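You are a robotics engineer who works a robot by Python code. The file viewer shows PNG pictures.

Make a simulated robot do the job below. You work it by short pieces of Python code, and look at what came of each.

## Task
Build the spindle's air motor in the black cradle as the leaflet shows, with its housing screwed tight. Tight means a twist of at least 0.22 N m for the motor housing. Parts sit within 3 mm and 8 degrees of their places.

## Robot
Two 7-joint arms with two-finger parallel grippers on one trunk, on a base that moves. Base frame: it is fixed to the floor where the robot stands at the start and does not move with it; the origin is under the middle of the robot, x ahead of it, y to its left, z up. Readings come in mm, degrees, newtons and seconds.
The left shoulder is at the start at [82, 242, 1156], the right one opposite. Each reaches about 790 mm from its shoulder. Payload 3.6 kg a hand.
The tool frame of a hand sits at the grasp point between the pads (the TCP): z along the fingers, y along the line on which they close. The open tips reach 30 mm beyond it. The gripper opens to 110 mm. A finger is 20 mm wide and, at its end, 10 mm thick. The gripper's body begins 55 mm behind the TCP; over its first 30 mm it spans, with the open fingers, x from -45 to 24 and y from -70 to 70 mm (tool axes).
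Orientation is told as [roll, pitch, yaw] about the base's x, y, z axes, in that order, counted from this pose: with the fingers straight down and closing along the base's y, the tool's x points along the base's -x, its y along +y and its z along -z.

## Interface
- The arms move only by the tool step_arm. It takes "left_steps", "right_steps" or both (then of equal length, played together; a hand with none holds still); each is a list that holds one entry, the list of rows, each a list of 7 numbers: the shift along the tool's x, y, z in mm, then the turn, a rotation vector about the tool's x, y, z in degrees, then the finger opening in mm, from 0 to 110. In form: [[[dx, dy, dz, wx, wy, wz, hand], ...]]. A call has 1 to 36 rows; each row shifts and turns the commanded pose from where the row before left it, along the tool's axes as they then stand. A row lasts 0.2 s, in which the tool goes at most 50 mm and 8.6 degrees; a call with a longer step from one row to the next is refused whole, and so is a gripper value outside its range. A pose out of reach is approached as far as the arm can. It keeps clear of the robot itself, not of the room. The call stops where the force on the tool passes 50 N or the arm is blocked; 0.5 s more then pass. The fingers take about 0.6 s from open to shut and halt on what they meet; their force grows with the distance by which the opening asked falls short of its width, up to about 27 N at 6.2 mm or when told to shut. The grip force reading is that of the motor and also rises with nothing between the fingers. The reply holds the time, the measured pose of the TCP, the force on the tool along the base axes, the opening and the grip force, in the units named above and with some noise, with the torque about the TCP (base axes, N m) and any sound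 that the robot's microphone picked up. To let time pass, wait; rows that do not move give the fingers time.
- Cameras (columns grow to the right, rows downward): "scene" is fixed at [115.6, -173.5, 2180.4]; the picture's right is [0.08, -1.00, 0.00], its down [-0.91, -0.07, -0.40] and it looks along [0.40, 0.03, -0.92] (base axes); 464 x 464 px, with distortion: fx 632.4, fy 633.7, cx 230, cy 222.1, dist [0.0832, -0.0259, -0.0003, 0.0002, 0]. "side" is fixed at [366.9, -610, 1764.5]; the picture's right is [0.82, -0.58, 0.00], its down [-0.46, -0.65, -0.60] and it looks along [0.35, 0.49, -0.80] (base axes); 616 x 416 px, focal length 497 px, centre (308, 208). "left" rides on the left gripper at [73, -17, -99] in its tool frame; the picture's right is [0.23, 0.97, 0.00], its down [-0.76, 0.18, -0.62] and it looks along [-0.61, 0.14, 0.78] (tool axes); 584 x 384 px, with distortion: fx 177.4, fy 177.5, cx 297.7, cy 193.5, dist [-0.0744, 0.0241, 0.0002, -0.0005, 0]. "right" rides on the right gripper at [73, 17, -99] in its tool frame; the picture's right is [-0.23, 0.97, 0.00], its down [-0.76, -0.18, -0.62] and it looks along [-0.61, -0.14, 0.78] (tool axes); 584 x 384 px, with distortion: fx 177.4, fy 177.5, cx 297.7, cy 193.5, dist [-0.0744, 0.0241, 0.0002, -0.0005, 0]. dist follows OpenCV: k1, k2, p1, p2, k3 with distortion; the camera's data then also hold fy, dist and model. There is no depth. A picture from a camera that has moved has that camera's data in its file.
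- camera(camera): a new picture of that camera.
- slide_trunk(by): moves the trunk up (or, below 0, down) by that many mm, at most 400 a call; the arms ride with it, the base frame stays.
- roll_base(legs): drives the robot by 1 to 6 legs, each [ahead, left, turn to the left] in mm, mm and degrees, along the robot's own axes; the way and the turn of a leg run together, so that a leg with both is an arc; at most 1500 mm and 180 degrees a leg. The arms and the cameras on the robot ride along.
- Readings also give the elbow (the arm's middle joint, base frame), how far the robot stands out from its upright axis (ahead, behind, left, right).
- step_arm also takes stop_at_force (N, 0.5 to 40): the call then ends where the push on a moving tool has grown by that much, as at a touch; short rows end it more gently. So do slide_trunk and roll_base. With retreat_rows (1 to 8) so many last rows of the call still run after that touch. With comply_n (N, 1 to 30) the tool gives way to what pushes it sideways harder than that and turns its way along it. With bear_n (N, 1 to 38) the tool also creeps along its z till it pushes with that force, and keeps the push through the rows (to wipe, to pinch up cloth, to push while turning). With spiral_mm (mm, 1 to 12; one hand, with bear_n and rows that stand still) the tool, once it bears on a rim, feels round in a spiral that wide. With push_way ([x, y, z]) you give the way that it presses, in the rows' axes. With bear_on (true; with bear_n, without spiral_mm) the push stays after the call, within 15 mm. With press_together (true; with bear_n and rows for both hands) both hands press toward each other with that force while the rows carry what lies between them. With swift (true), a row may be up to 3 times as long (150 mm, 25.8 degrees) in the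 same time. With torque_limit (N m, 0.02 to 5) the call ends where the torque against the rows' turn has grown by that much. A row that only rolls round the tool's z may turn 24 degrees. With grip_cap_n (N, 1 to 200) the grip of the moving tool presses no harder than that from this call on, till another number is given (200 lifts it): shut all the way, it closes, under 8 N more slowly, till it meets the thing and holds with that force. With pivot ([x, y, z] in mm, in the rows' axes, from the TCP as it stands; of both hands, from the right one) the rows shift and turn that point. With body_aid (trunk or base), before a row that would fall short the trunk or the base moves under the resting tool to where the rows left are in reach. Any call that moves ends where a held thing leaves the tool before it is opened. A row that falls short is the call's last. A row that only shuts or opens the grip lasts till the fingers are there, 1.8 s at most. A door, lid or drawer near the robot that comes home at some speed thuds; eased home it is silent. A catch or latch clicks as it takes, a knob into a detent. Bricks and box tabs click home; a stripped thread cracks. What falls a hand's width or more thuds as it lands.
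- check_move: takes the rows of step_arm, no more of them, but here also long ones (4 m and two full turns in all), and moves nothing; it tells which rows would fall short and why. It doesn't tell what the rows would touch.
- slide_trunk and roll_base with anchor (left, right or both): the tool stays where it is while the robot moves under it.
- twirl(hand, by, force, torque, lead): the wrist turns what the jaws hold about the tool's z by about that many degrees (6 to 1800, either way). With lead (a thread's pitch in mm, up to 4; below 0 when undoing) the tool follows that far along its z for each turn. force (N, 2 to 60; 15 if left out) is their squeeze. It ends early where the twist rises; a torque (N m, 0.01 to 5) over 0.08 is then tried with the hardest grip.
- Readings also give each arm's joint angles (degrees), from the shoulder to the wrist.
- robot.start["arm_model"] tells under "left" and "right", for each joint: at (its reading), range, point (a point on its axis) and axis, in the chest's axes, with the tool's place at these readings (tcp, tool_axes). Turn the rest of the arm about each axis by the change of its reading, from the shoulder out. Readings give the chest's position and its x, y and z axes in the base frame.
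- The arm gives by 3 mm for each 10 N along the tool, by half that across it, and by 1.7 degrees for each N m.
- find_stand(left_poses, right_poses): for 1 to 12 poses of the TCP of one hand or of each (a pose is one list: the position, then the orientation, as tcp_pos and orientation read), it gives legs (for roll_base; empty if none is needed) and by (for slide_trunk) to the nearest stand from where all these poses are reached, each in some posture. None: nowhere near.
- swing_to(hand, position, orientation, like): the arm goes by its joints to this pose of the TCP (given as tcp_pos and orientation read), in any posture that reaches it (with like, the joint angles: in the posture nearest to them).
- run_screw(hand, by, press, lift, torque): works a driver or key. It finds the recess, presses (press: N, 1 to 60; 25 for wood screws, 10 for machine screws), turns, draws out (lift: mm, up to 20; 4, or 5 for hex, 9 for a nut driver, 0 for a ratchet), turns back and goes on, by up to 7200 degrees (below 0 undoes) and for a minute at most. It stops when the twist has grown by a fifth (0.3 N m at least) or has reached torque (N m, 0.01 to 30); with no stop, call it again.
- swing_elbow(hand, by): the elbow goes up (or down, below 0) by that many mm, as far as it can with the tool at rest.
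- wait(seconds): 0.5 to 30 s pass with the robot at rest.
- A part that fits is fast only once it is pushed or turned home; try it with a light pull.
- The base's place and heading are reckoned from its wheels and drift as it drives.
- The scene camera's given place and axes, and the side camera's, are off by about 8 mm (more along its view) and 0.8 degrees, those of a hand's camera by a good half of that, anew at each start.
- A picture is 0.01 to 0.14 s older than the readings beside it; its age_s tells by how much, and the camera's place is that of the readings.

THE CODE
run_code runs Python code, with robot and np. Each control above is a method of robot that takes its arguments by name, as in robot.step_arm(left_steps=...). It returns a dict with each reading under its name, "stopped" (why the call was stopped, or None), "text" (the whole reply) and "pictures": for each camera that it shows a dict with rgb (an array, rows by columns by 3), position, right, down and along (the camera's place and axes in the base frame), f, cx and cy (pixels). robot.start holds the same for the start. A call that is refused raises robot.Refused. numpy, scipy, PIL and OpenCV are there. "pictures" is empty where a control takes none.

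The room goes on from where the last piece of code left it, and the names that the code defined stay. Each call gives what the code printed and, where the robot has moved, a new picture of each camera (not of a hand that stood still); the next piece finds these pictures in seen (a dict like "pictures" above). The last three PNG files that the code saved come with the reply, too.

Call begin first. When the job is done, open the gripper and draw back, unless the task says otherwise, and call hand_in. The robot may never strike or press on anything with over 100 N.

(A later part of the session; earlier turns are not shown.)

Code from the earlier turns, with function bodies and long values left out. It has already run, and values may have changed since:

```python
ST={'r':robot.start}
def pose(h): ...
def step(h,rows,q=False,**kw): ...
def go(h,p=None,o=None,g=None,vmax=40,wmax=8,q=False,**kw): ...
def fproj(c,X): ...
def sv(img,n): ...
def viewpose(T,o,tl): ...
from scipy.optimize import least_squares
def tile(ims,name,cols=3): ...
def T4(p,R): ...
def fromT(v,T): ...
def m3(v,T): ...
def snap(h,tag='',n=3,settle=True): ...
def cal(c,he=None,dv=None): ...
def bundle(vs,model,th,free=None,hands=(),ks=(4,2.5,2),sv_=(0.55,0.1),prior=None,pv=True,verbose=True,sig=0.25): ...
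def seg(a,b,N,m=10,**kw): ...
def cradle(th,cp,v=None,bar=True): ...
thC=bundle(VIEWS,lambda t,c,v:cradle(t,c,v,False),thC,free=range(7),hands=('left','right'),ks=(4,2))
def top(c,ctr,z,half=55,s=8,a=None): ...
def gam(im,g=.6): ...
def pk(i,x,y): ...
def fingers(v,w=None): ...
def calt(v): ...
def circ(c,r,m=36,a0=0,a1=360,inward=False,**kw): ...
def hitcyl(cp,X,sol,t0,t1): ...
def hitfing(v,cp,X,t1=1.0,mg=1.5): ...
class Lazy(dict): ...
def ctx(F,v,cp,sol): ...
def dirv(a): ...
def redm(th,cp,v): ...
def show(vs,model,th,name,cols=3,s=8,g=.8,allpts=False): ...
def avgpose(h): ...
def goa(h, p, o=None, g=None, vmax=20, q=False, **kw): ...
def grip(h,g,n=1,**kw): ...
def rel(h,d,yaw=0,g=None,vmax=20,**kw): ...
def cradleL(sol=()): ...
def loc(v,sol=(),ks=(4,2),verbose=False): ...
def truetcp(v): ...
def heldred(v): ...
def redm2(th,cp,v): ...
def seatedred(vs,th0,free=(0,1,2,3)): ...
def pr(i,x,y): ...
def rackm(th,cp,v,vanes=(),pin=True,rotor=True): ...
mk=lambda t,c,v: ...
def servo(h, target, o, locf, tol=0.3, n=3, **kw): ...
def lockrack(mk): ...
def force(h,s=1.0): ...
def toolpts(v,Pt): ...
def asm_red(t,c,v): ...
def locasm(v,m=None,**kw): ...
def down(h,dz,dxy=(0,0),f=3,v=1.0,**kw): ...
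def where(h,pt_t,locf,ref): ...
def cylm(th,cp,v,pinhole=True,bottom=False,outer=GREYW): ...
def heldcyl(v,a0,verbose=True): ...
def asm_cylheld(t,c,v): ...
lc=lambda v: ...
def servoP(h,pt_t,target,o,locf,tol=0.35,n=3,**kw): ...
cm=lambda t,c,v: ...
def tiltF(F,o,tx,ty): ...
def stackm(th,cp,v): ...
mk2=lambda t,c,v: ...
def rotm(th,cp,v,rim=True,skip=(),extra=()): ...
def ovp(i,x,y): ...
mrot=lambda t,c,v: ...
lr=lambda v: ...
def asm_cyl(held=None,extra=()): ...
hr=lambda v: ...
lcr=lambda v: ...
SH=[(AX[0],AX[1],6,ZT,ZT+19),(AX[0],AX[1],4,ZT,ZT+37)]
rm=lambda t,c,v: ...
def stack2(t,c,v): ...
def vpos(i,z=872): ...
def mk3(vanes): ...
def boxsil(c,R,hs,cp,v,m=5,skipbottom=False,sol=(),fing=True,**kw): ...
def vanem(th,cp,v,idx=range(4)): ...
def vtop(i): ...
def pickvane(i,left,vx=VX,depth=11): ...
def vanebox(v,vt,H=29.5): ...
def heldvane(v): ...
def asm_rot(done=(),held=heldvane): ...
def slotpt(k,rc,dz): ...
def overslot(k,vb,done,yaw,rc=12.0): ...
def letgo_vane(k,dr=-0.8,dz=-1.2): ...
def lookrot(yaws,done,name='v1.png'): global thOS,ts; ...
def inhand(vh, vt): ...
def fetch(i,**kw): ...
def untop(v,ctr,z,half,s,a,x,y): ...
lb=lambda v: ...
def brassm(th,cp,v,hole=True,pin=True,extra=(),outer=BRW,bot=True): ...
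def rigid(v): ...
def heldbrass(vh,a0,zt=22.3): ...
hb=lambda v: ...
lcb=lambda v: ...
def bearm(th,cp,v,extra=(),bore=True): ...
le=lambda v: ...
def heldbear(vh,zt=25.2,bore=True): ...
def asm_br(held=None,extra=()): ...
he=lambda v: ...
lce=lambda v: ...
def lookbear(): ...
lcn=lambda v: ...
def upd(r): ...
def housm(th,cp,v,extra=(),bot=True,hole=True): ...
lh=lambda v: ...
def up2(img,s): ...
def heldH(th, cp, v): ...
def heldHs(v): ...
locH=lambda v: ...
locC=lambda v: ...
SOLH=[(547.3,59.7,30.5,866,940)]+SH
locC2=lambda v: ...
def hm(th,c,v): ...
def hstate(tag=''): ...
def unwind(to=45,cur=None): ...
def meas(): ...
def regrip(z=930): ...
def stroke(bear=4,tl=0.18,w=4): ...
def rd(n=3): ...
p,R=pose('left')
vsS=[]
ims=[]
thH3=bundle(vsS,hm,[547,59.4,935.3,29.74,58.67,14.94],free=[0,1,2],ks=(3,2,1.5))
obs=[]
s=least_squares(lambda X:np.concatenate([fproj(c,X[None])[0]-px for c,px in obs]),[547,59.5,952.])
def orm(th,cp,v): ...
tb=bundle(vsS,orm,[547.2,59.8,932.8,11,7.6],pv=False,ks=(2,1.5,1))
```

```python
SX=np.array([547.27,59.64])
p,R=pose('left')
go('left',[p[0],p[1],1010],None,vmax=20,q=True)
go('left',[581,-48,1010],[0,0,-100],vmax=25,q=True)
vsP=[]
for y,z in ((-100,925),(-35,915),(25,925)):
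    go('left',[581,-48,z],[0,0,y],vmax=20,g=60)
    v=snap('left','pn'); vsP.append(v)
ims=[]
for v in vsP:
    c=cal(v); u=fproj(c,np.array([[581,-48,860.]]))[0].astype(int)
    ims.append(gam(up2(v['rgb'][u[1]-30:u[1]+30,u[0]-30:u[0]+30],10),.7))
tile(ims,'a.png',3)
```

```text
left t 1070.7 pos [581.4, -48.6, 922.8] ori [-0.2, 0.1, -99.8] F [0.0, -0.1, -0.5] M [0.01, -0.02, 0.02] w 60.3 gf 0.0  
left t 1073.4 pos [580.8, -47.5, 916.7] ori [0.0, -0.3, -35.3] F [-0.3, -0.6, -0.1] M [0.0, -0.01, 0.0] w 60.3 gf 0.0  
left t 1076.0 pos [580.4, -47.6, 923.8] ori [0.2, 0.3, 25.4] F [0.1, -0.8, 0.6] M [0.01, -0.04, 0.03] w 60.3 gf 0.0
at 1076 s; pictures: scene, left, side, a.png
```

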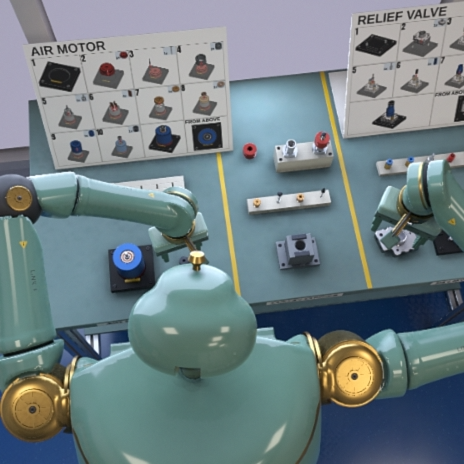

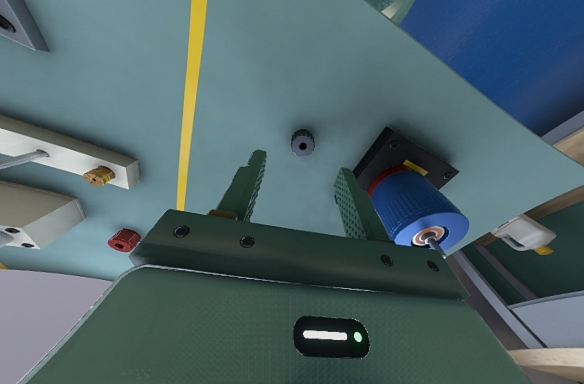

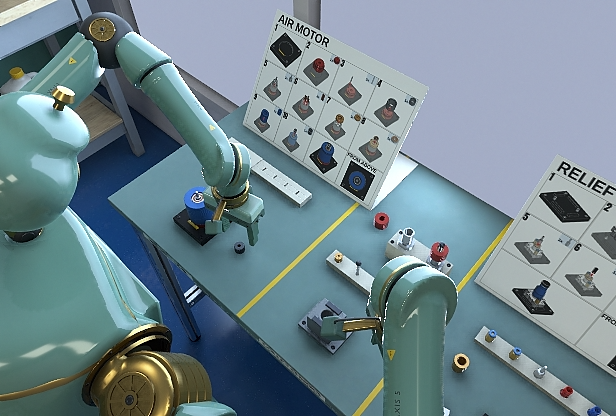

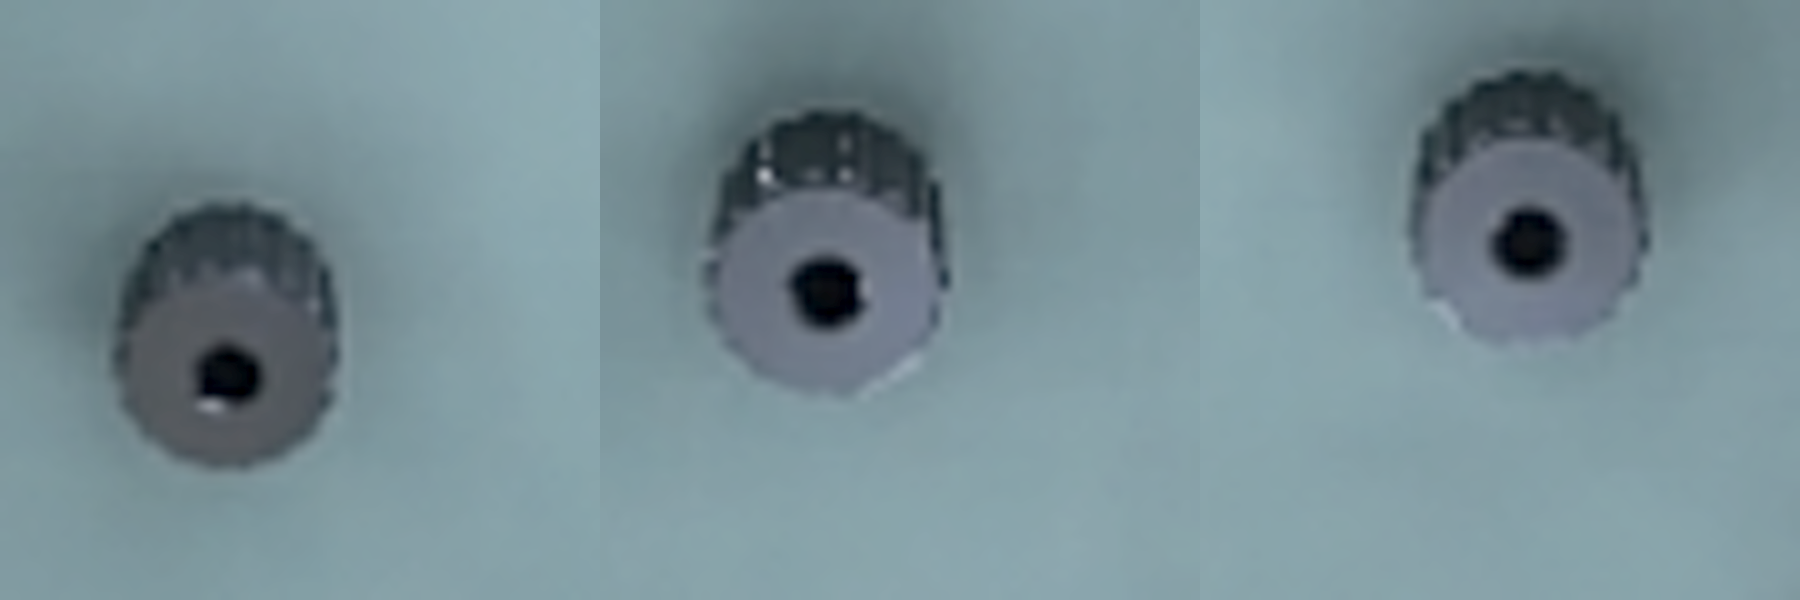

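```python
def pinm(th,cp,v,bot=True,extra=()):
    x,y,zt,ro,H,rb=th[:6]; o=np.array([x,y,zt]); sol=[(x,y,ro-.3,zt-H,zt)]+list(extra)
    f=circ(o,ro,40,wt=[0,1.,-.6],thr=5,k=2.5,w=.6); f['mask']=((cp-f['X'])[:,:2]*f['N'][:,:2]).sum(1)<5
    F=[circ(o,rb,24,pol=1,thr=10),f]
    if bot:
        g=circ(o-[0,0,H],ro,40,pol=1,thr=6,sil=1,w=.5); g['mask']=((cp-g['X'])[:,:2]*g['N'][:,:2]).sum(1)>15; F.append(g)
    return ctx(F,v,cp,sol)
obs=[]
for v,q in zip(vsP,[(228,375),(228,291),(329,242)]):
    c=cal(v); u=fproj(c,np.array([[581,-48,860.]]))[0].astype(int)
    obs.append((c,np.array([u[0]-30+(q[0]+.5)/10-.5,u[1]-30+(q[1]+.5)/10-.5])))
s=least_squares(lambda X:np.concatenate([fproj(c,X[None])[0]-px for c,px in obs]),[581,-48,865.]); print(s.x,s.fun)
thP=bundle(vsP,pinm,[*s.x,10.8,s.x[2]-850.3,3.5],ks=(2.5,2,1.5))
show(vsP,pinm,thP,'a.png',3,14)
```

```text
[573.09 -52.99 866.17] [-0.02  0.23  0.05 -0.52 -0.29  0.34]
th [572.96 -53.08 866.49  10.83  16.97   3.46] 
 +- [0.39 0.36 0.92 0.09 0.42 0.04]
med|res| px [(0.11, 62), (0.14, 62), (0.12, 62)]
at 1076 s; pictures: a.png
```

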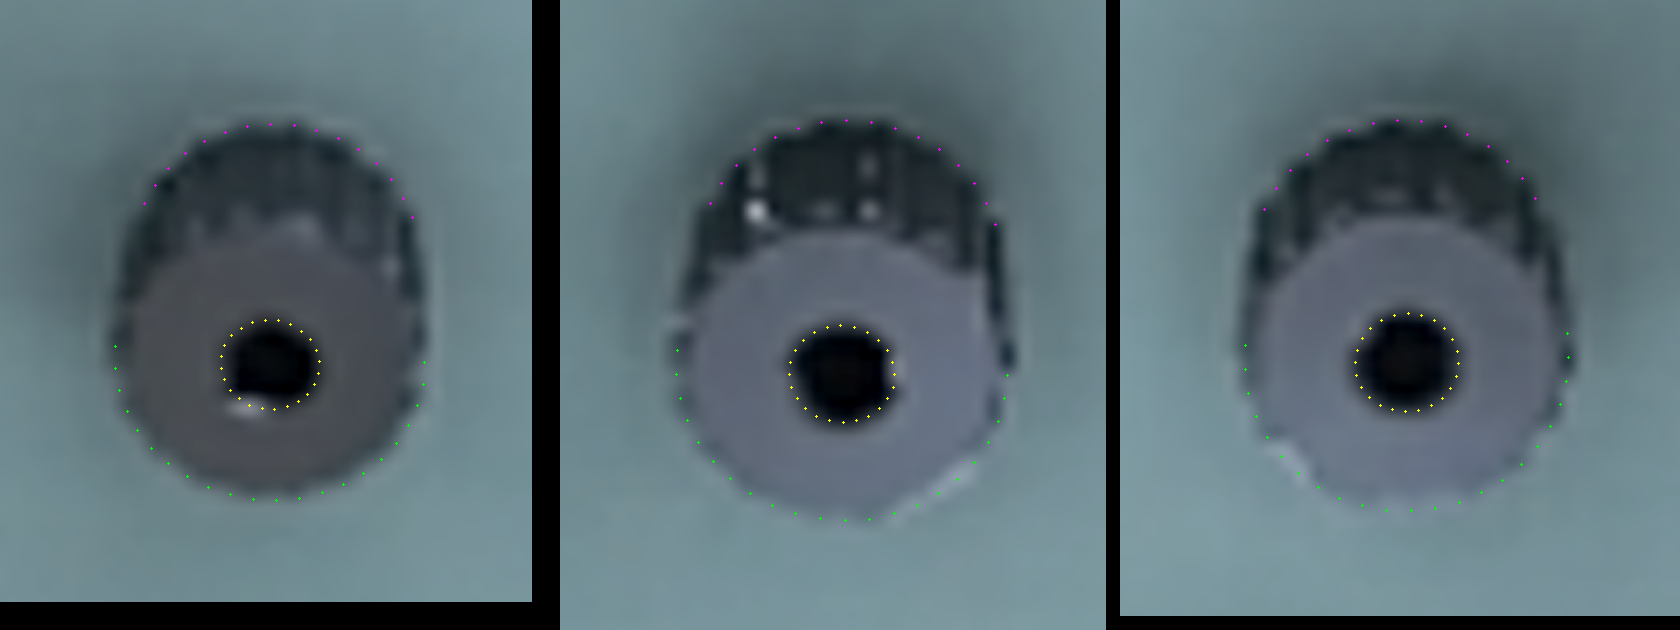

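```python
thP[2]=866.9; thP=bundle(vsP,pinm,thP,free=[0,1,3,4,5],ks=(2,1.5))
locP=lambda v: bundle([v],pinm,thP,free=[],ks=(3,1.5),verbose=False)
go('left',[thP[0],thP[1],905],[0,0,-35],g=40,vmax=15)
v,e=servoP('left',np.array([0,.3,0]),[thP[0],thP[1],903],[0,0,-35],locP,tol=0.4,n=3)
r=down('left',17,f=3,v=2)
v,e=servoP('left',np.array([0,.3,0]),[thP[0],thP[1],886],[0,0,-35],locP,tol=0.4,n=3,stop_at_force=3)
sv(up2(v['rgb'][100:240,230:380],6),'a.png')
```

```text
th [572.87 -53.03 866.9   10.8   16.95   3.45] 
 +- [0.34 0.34 0.07 0.41 0.04]
med|res| px [(0.1, 62), (0.14, 62), (0.11, 62)]
left t 1078.5 pos [574.5, -53.5, 905.3] ori [0.3, -0.2, -35.0] F [1.3, -0.2, -0.1] M [-0.02, 0.02, 0.04] w 40.2 gf 0.2  
  err [-1.58 -0.08 -2.11] [ 0.05  0.34 -0.13]
  err [ 0.93  0.42 -0.22] [-0.01  0.34 -0.12]
  err [ 0.25 -0.26 -0.29] [-0.01 -0.26 -0.15]
left t 1083.4 pos [571.5, -53.4, 885.3] ori [-0.2, 0.3, -34.8] F [0.2, -0.1, -0.3] M [0.04, -0.03, 0.01] w 40.2 gf 0.0  
  err [ 0.28 -0.12  0.84] [ 0.06 -0.3  -0.18]
at 1084 s; pictures: scene, left, side, a.png
```

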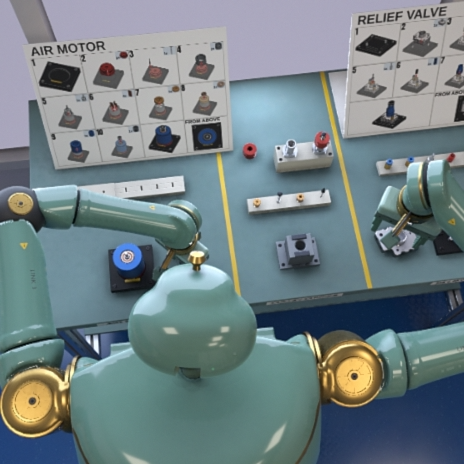

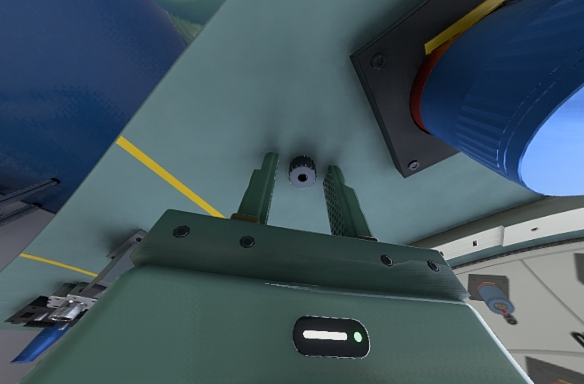

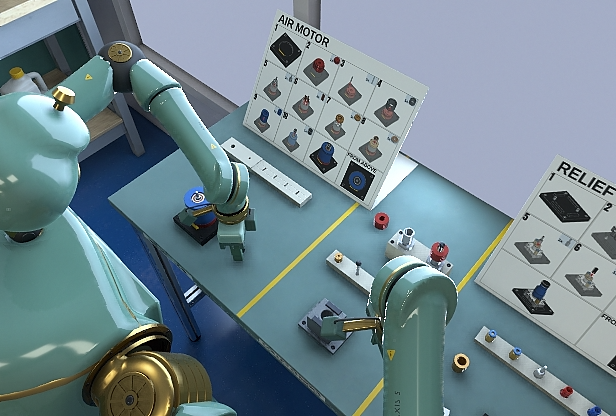

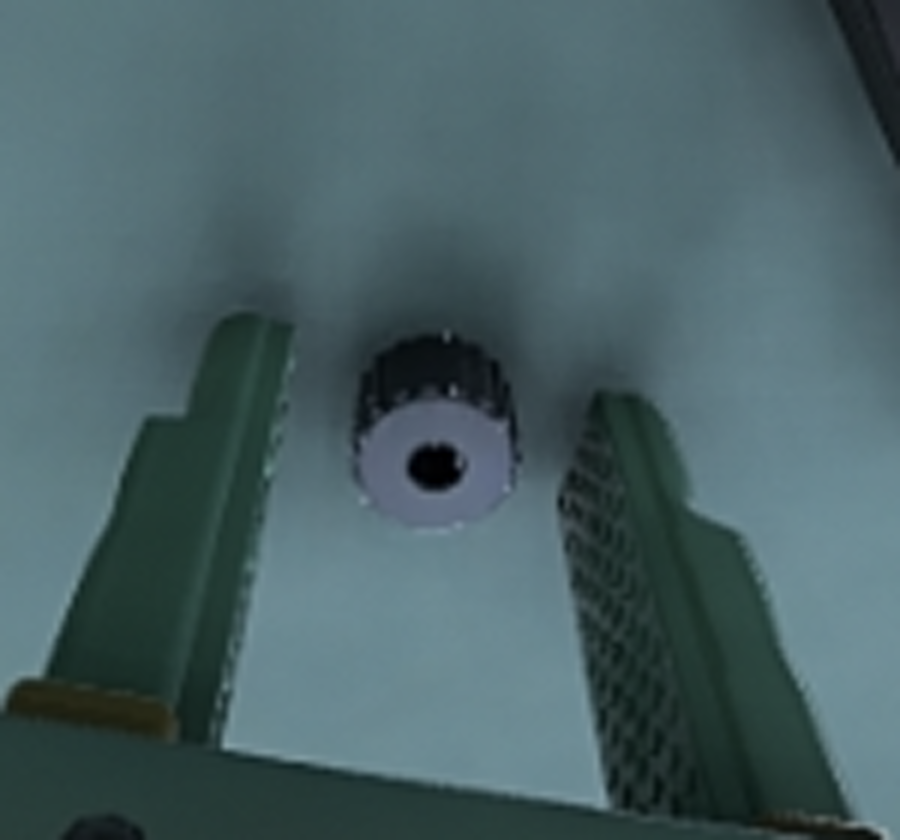

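```python
grip('left',27); grip('left',0,2,grip_cap_n=22); print(force('left'))
vg=snap('left','pg'); locP(vg); p,R=truetcp(vg); print('pinion top in tool',R.T@(thP[:3]-p))
rel('left',[0,0,30],vmax=8); print(force('left'))
vh=snap('left','ph')
def heldP(th,cp,v):
    p,R=v['tp'],v['tR']
    ax=np.array([th[3],th[4],1.]); ax/=np.linalg.norm(ax)
    e1=np.cross([0,1.,0],ax); e1/=np.linalg.norm(e1); e2=np.cross(ax,e1)
    def C(o,r,a0,a1,m,**kw):
        a=np.radians(np.linspace(a0,a1,m)); N=np.outer(np.cos(a),e1)+np.outer(np.sin(a),e2); T=np.outer(-np.sin(a),e1)+np.outer(np.cos(a),e2)
        return dict(X=(o+r*N)@R.T+p,T=T@R.T,N=N@R.T,**kw)
    o=np.array(th[:3])
    return [C(o,thP[5],-180,180,24,pol=1,thr=10),C(o,thP[3],140,220,14,wt=[0,1,-.6],thr=5,w=.6),C(o+ax*thP[4],thP[3],-55,35,20,pol=1,thr=6,w=.5)]
z0=(R.T@(thP[:3]-p))[2]
for v in (vg,vh):
    w=rigid(v)
    t=bundle([w],heldP,[0,0.3,z0,0,0],free=[0,1,3,4],pv=False,ks=(3,2,1.5)); print('tilt',t[3:]*57.3,'bottom',t[:3]+thP[4]*np.array([t[3],t[4],1]))
show([rigid(vg),w],heldP,t,'a.png',2,16)
```

```text
left t 1084.9 pos [571.5, -53.6, 885.2] ori [-0.2, 0.2, -35.3] F [-0.3, -0.5, 0.7] M [0.0, -0.03, 0.01] w 27.6 gf 0.0   left_mean force=[-0.18, 0.14, 0.09] right_mean force=[-0.17, 0.05, 0.06]
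left t 1085.8 pos [571.8, -53.3, 885.3] ori [-0.2, 0.2, -34.9] F [-0.3, 0.0, -0.2] M [-0.01, -0.02, 0.02] w 20.0 gf 21.0   left_mean force=[0.27, 0.0, 0.35] right_mean force=[-0.06, 0.06, 0.03]
[0.04 0.05 0.09]
pinion top in tool [-0.55  0.12 18.5 ]
left t 1088.5 pos [571.4, -54.3, 916.0] ori [-0.2, 0.2, -34.9] F [-0.4, 0.1, -0.7] M [-0.01, -0.01, 0.0] w 20.0 gf 20.9  
[-0.13 -0.08 -0.41]
th [-0.57  0.12 18.5   0.01  0.01] 
 +- [0.08 0.08 0.01 0.02]
med|res| px [(0.16, 55)]
tilt [0.45 0.64] bottom [-0.44  0.31 35.45]
th [-0.56  0.12 18.5   0.01  0.02] 
 +- [0.08 0.08 0.01 0.02]
med|res| px [(0.15, 58)]
tilt [0.44 1.18] bottom [-0.43  0.47 35.45]
at 1090 s; pictures: scene, left, side, a.png
```

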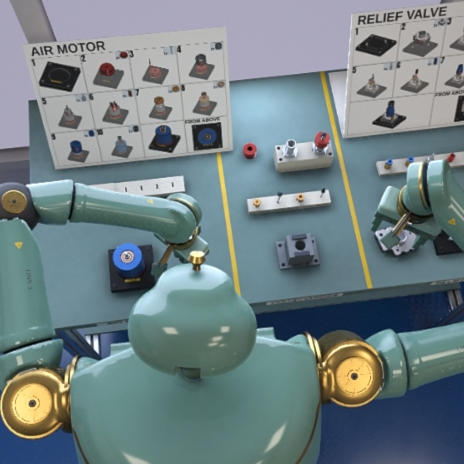

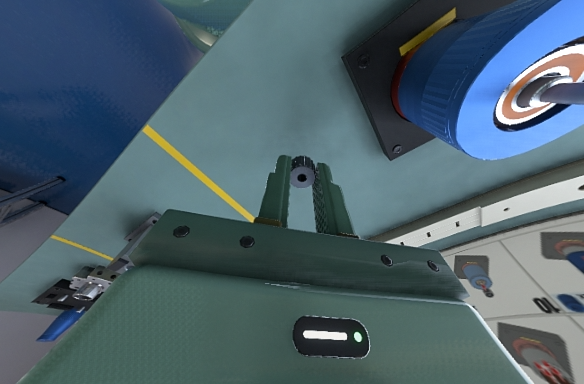

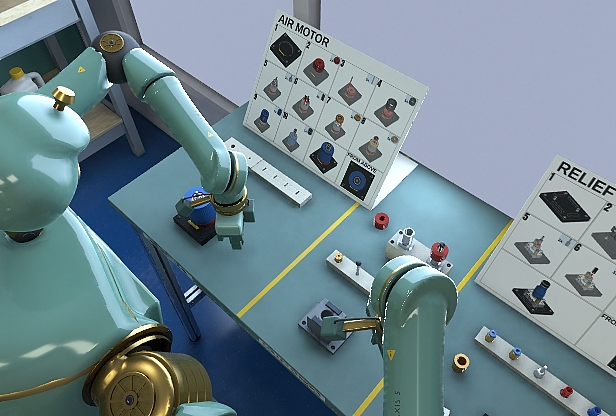

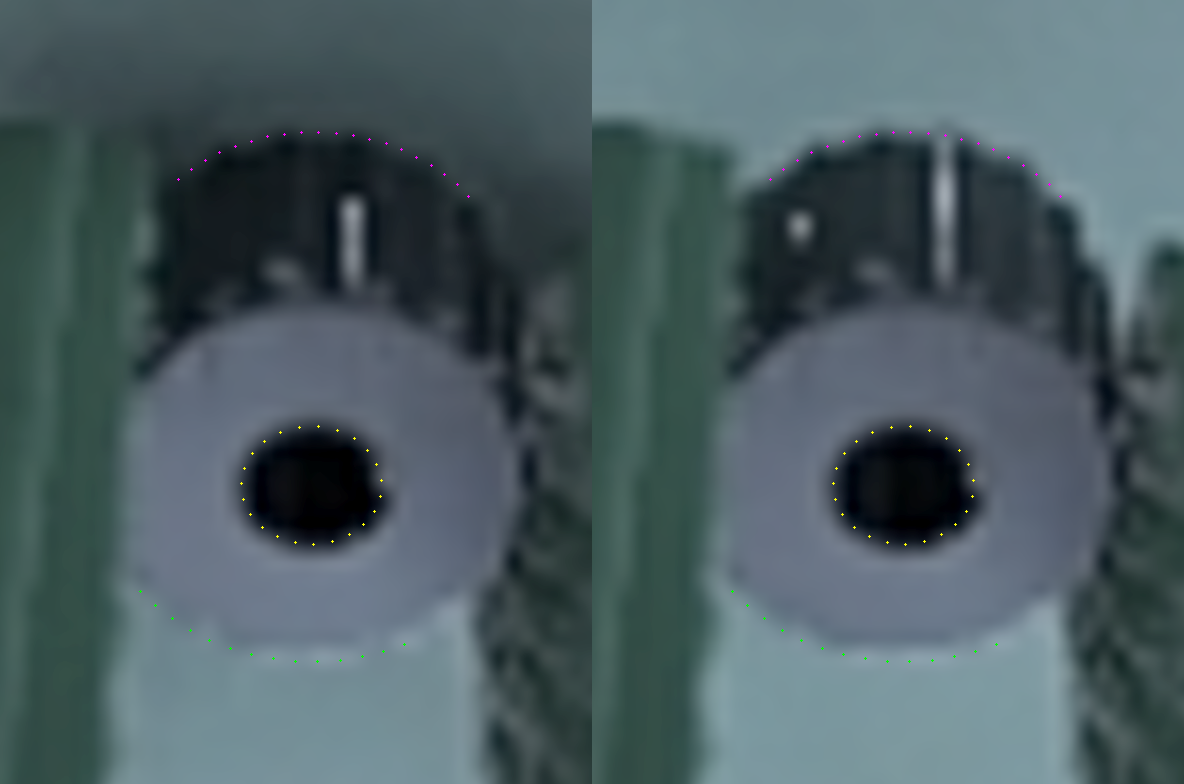

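```python
PB=np.array([-0.5,0.25,35.45])
p,R=pose('left')
go('left',[p[0],p[1],1010],None,vmax=25,q=True)
go('left',[546.5,59.6,1010],[0,0,-20],vmax=25)
def heldPs(v):
    b=v['tp']+v['tR']@PB; return [(b[0],b[1],12,b[2]-1,b[2]+18)]
def asmH(t,c,v):
    ex=heldPs(v)+SH
    return housm(thH3,c,v,extra=ex,bot=False)+cradleL(SOLH+ex)(thC,c,v)
locA=lambda v: locasm(v,asmH)
v,e=servoP('left',PB,[SX[0],SX[1],960],[0,0,-20],locA,tol=0.5,n=2)
v,e=servoP('left',PB,[SX[0],SX[1],955.5],[0,0,-20],locA,tol=0.25,n=5,stop_at_force=3)
show([v],asmH,[0.],'a.png',1,10)
```

```text
left t 1092.6 pos [549.5, 61.1, 1009.0] ori [0.0, 0.1, -20.5] F [0.4, -0.4, -0.1] M [0.01, 0.01, 0.0] w 20.0 gf 20.9  
  err [ -3.36  -0.88 -13.48] [-0.02 -0.11  0.57]
  err [ 0.2   0.67 -0.32] [-0.08 -0.2   0.13]
  err [ 0.19  0.62 -4.91] [-0.08 -0.2   0.13]
  err [-0.16 -0.36 -0.13] [-0.06 -0.2   0.08]
  err [ 0.46 -1.24  0.09] [-0.12  0.34 -0.37]
  err [ 0.12 -1.17 -0.39] [-0.08  0.27  0.13]
  err [ 0.16  0.   -0.12] [-0.07 -0.25  0.07]
at 1099 s; pictures: scene, left, side, a.png
```

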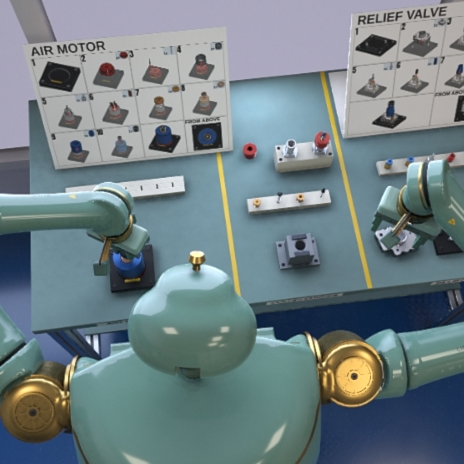

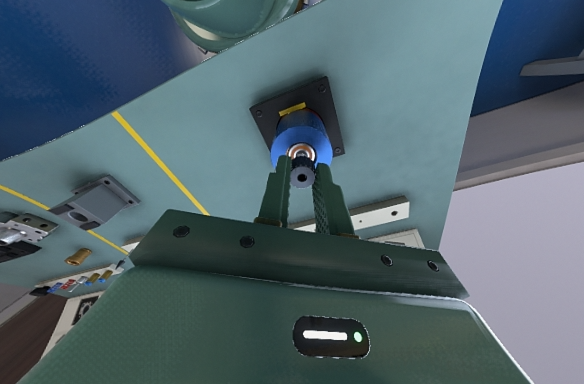

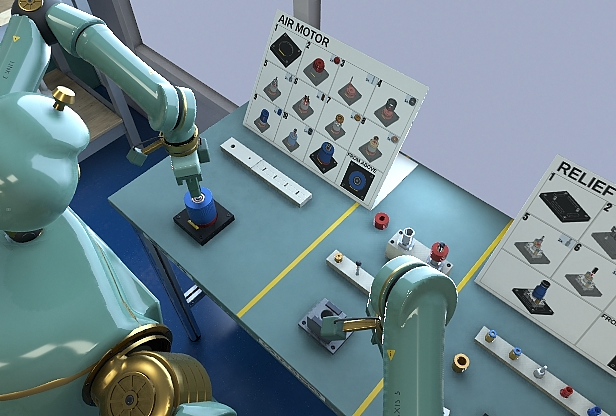

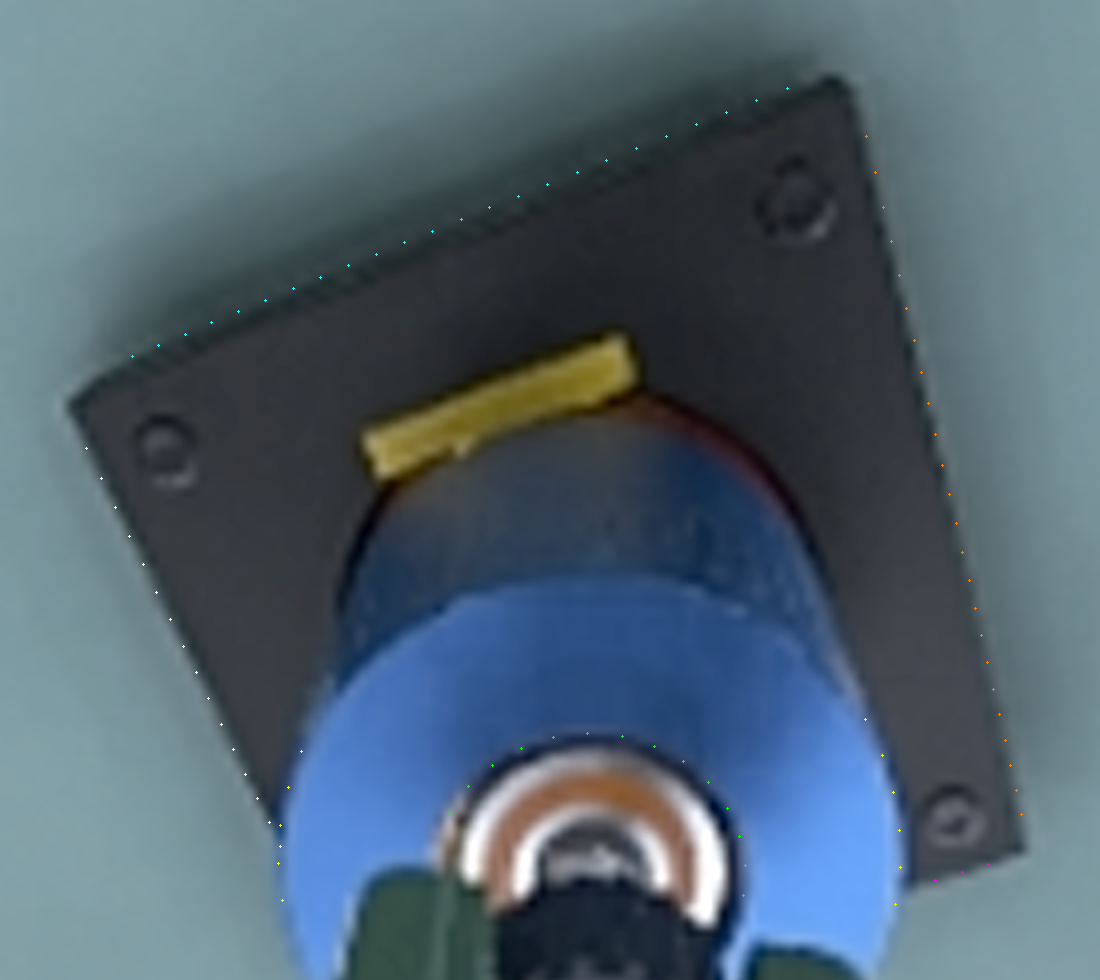

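```python
refS=np.r_[SX,0]
r=down('left',21,f=2.5,v=0.7); print(r['stopped'])
v=where('left',PB,locA,refS)
sv(up2(v['rgb'][100:240,230:380],6),'a.png')
```

```text
left t 1101.0 pos [545.9, 60.2, 988.5] ori [0.1, 0.1, -20.0] F [0.3, 0.6, -0.3] M [0.0, 0.0, -0.03] w 20.0 gf 20.8 STOP stopped in row 6 (left hand): the force on the tool changed by as much as was asked; the commanded pose now lies on the row's line, as far along as the tool got
stopped in row 6 (left hand): the force on the tool changed by as much as was asked; the commanded pose now lies on the row's line, as far along as the tool got
  point-ref [ -0.27   0.38 953.21] ori [ -0.01   0.21 -20.07] F [0.19, -0.47, -0.09] M [0.0, 0.0, -0.03]
at 1102 s; pictures: scene, side, a.png
```

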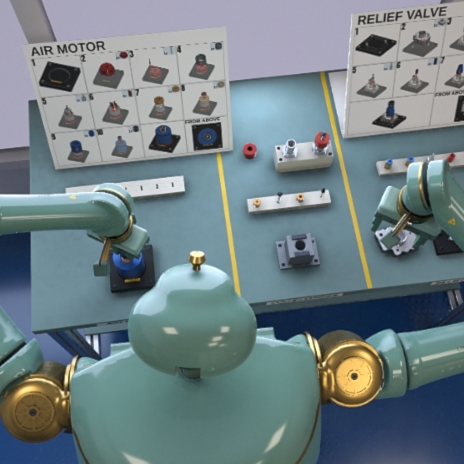

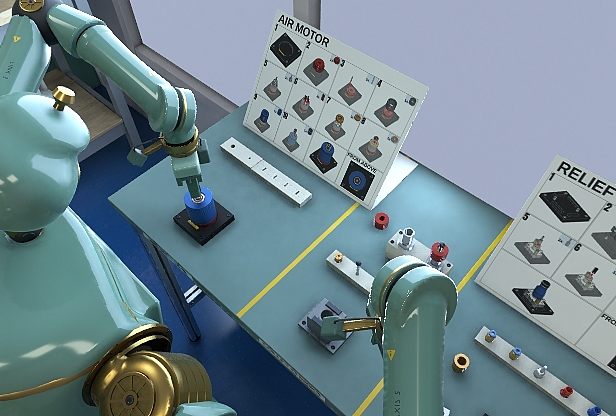

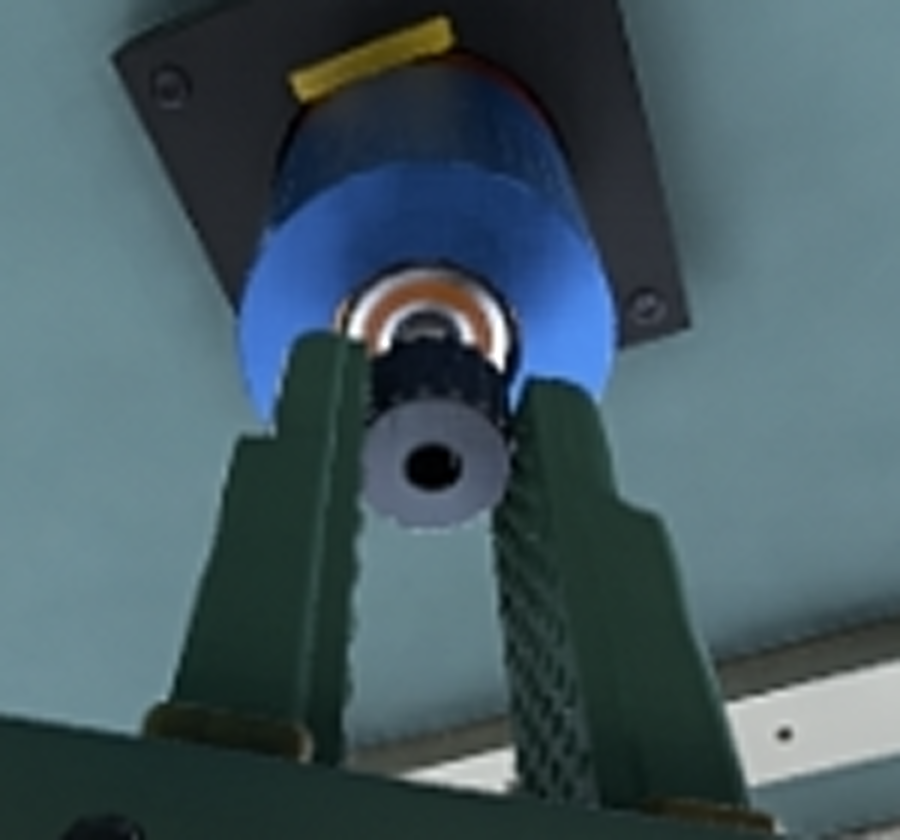

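```python
r=down('left',8,dxy=(0.3,-0.45),f=3,v=0.5); print(r['stopped'])
v=where('left',PB,locA,refS)
```

```text
left t 1105.2 pos [546.6, 59.9, 980.4] ori [0.1, 0.1, -20.0] F [0.3, -0.1, -0.9] M [0.0, -0.04, 0.0] w 20.0 gf 21.1  
None
  point-ref [ -0.19  -0.48 945.22] ori [  0.02   0.13 -20.05] F [0.36, 0.14, -0.89] M [-0.01, 0.0, 0.02]
at 1106 s; pictures: scene, left, side
```

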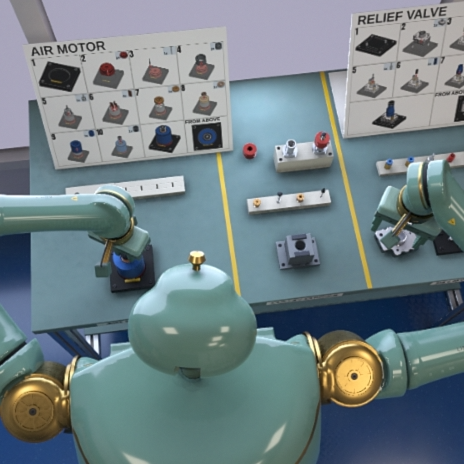

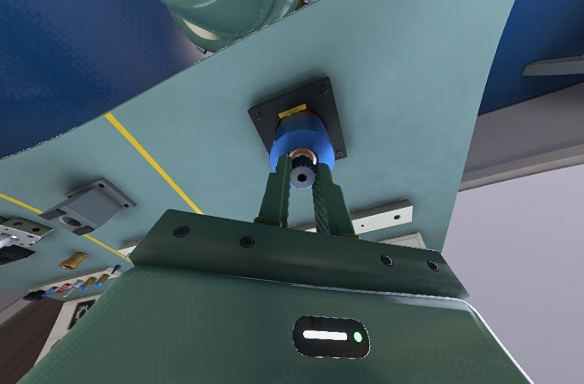

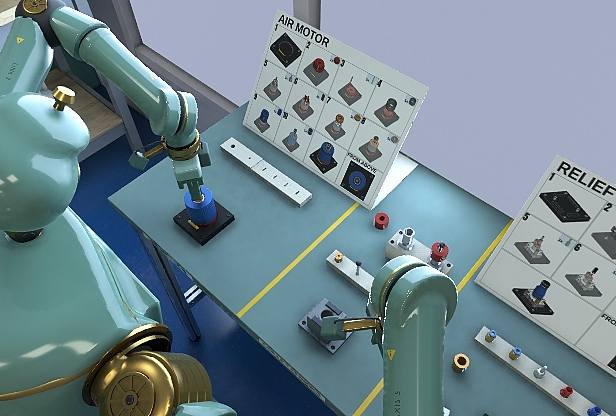

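```python
r=down('left',12,f=3,v=0.5); print(r['stopped'])
v=where('left',PB,locA,refS)
sv(up2(v['rgb'][100:240,230:380],6),'a.png')
```

```text
HEARD snap at 1110.0
left t 1110.0 pos [547.0, 59.3, 973.0] ori [0.0, 0.2, -20.0] F [-0.6, 0.8, 1.6] M [-0.01, 0.03, 0.03] w 20.0 gf 21.2 STOP stopped in row 19 (left hand): the force on the tool changed by as much as was asked; the commanded pose now lies on the row's line, as far along as the tool got heard=snap
stopped in row 19 (left hand): the force on the tool changed by as much as was asked; the commanded pose now lies on the row's line, as far along as the tool got
  point-ref [  0.09  -0.08 937.83] ori [ -0.01   0.11 -20.06] F [0.2, 0.14, 1.42] M [0.03, -0.03, 0.07]
at 1111 s; pictures: scene, left, side, a.png
```

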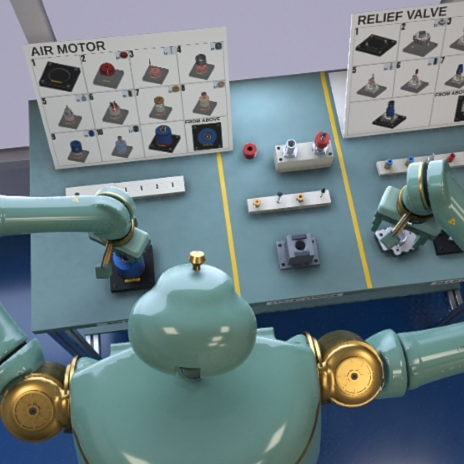

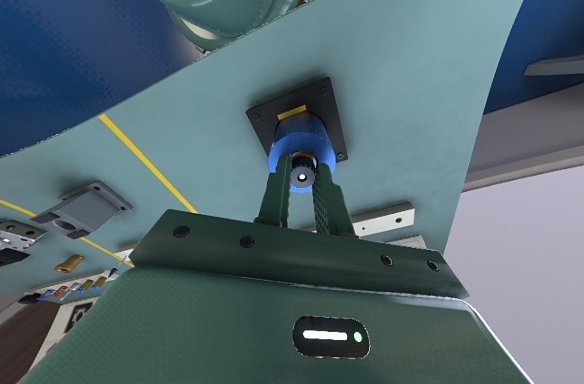

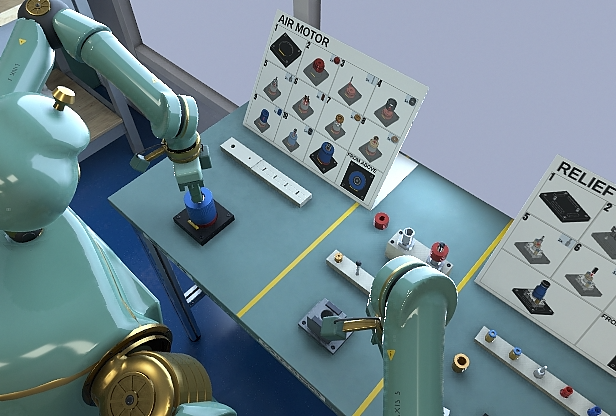

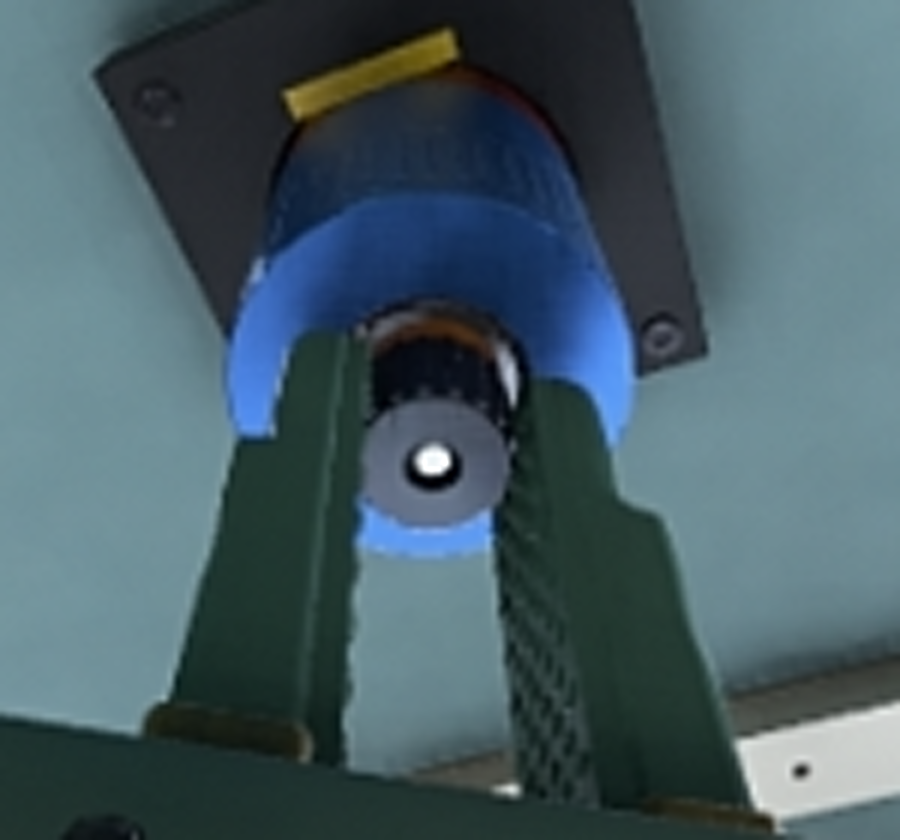

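```python
r=step('left',[[0,0,0,0,0,0,0]]*12,bear_n=12)
v=where('left',PB,locA,refS)
t=bundle([rigid(v)],heldP,[-.5,0.2,18.5,0,0],free=[1,2],pv=False,ks=(3,2,1.5))
for i in range(14):
    Fz=ST['r']['left_mean force'][2]
    if Fz<-1.8: break
    d=1.2 if Fz>5 else 0.3
    step('left',[[0,0,-d,0,0,0,0]],q=True); v=where('left',PB,locA,refS)
```

```text
left t 1113.1 pos [546.8, 59.2, 972.9] ori [0.1, -0.1, -20.1] F [1.7, 0.8, 12.6] M [0.04, -0.02, 0.02] w 20.0 gf 20.9   left_mean force=[1.37, 1.41, 10.8] right_mean force=[-0.19, -0.01, 0.09]
  point-ref [  0.2   -0.11 937.79] ori [  0.05  -0.02 -20.06] F [1.9, 1.89, 11.26] M [0.04, -0.06, 0.02]
th [-0.5   0.25 17.81  0.    0.  ] 
 +- [0.11 0.13]
med|res| px [(0.19, 36)]
  point-ref [  0.21  -0.11 937.78] ori [  0.02   0.03 -20.06] F [1.47, 1.23, 6.18] M [0.04, -0.08, 0.04]
  point-ref [  0.17  -0.12 937.78] ori [  0.01   0.03 -20.05] F [1.16, 0.92, 3.62] M [-0.01, -0.04, 0.01]
  point-ref [  0.18  -0.13 937.77] ori [  0.01   0.03 -20.06] F [1.32, 0.26, 3.97] M [0.03, -0.03, 0.0]
  point-ref [  0.16  -0.14 937.78] ori [  0.01   0.03 -20.06] F [1.83, 0.92, 4.28] M [0.03, 0.0, 0.04]
  point-ref [  0.06   0.06 937.78] ori [ -0.13  -0.04 -20.03] F [0.86, -1.23, 3.23] M [-0.06, -0.09, -0.01]
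  point-ref [  0.01  -0.03 937.76] ori [ -0.07   0.08 -20.07] F [1.26, -0.26, 1.3] M [0.01, -0.07, -0.01]
  point-ref [ -0.07  -0.01 937.77] ori [ -0.08   0.06 -20.07] F [1.57, 0.04, 1.37] M [-0.04, -0.05, 0.03]
  point-ref [ -0.07   0.   937.77] ori [ -0.08   0.06 -20.06] F [1.98, -0.06, 1.27] M [0.02, -0.07, -0.04]
  point-ref [ -0.14  -0.01 937.78] ori [ -0.07   0.05 -20.06] F [1.31, 0.33, 1.79] M [-0.01, -0.04, 0.0]
  point-ref [ -0.15  -0.03 937.77] ori [ -0.07   0.06 -20.06] F [1.3, 0.01, 1.59] M [-0.01, -0.07, -0.04]
  point-ref [ -0.22  -0.01 937.84] ori [ -0.05   0.05 -20.04] F [1.54, 0.36, -1.92] M [0.01, -0.13, 0.01]
at 1123 s; pictures: scene, side
```

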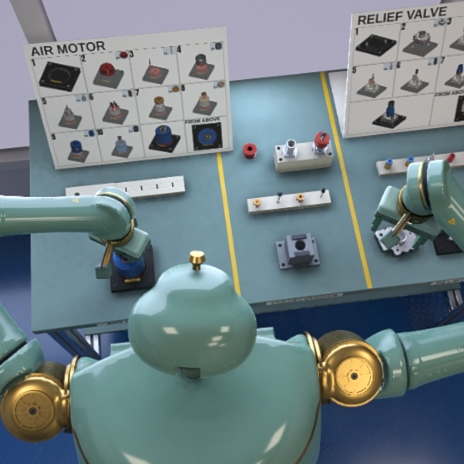

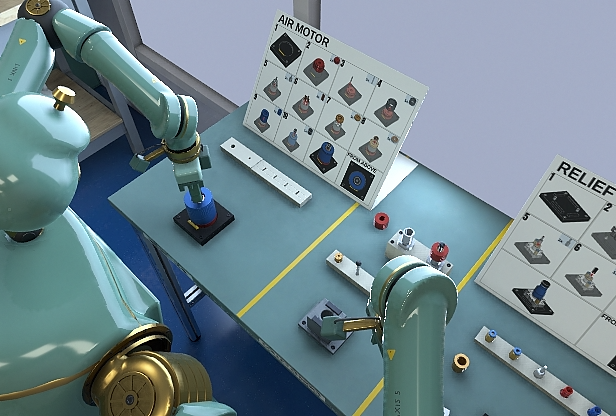

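```python
grip('left',23,2); grip('left',60,2)
p,R=pose('left'); go('left',[p[0],p[1],1000],None,vmax=10)
vsF=[]
for y,tl in ((-20,[-25,0,45]),(-100,[-45,0,45]),(-170,[-45,0,45])):
    go('left',viewpose([547,59.5,952],[0,0,y],tl),[0,0,y],vmax=15,q=True)
    v=snap('left','fin'); loc(v,SOLH+[(547.2,59.6,12,935,957)]); vsF.append(v)
def finm(th,c,v):
    PS=[(547.2,59.6,11.5,935,957)]
    return housm([*th[:3],29.74,58.67,14.94],c,v,extra=PS,bot=False,hole=False)+ctx([circ(th[3:6],10.2,30,pol=0 or None,thr=6,k=2,w=.6)],v,c,[])+cradleL(SOLH+PS)(thC,c,v)
tf=bundle(vsF,finm,[547.2,59.5,935.2,547.2,59.6,955.2],ks=(2,1.5))
ims=[]
for v in vsF:
    c=cal(v); u=fproj(c,np.array([[547,59.5,905.]]))[0].astype(int)
    ims.append(gam(up2(v['rgb'][u[1]-60:u[1]+60,u[0]-55:u[0]+55],6),.75))
tile(ims,'a.png',3)
```

```text
left t 1123.2 pos [546.5, 60.1, 973.8] ori [0.0, -0.1, -20.0] F [0.4, -1.0, -0.3] M [0.02, -0.03, -0.01] w 23.0 gf 0.1   left_mean force=[0.32, -0.16, -0.41] right_mean force=[0.1, 0.1, 0.0]
left t 1124.0 pos [545.8, 58.9, 974.6] ori [0.0, -0.1, -20.0] F [-0.1, 0.8, 0.0] M [-0.03, -0.01, 0.01] w 59.9 gf 0.1   left_mean force=[0.14, -0.12, -0.31] right_mean force=[-0.42, 0.05, -0.37]
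left t 1125.0 pos [545.7, 59.8, 1000.4] ori [0.0, -0.1, -20.0] F [0.1, 0.0, -0.2] M [-0.02, 0.02, 0.0] w 59.9 gf 0.1  
th [547.21  59.4  935.13 546.64  59.5  955.2 ] 
 +- [0.11 0.11 0.18 0.15 0.17 0.23]
med|res| px [(0.07, 122), (0.07, 110), (0.06, 109)]
at 1132 s; pictures: scene, left, side, a.png
```

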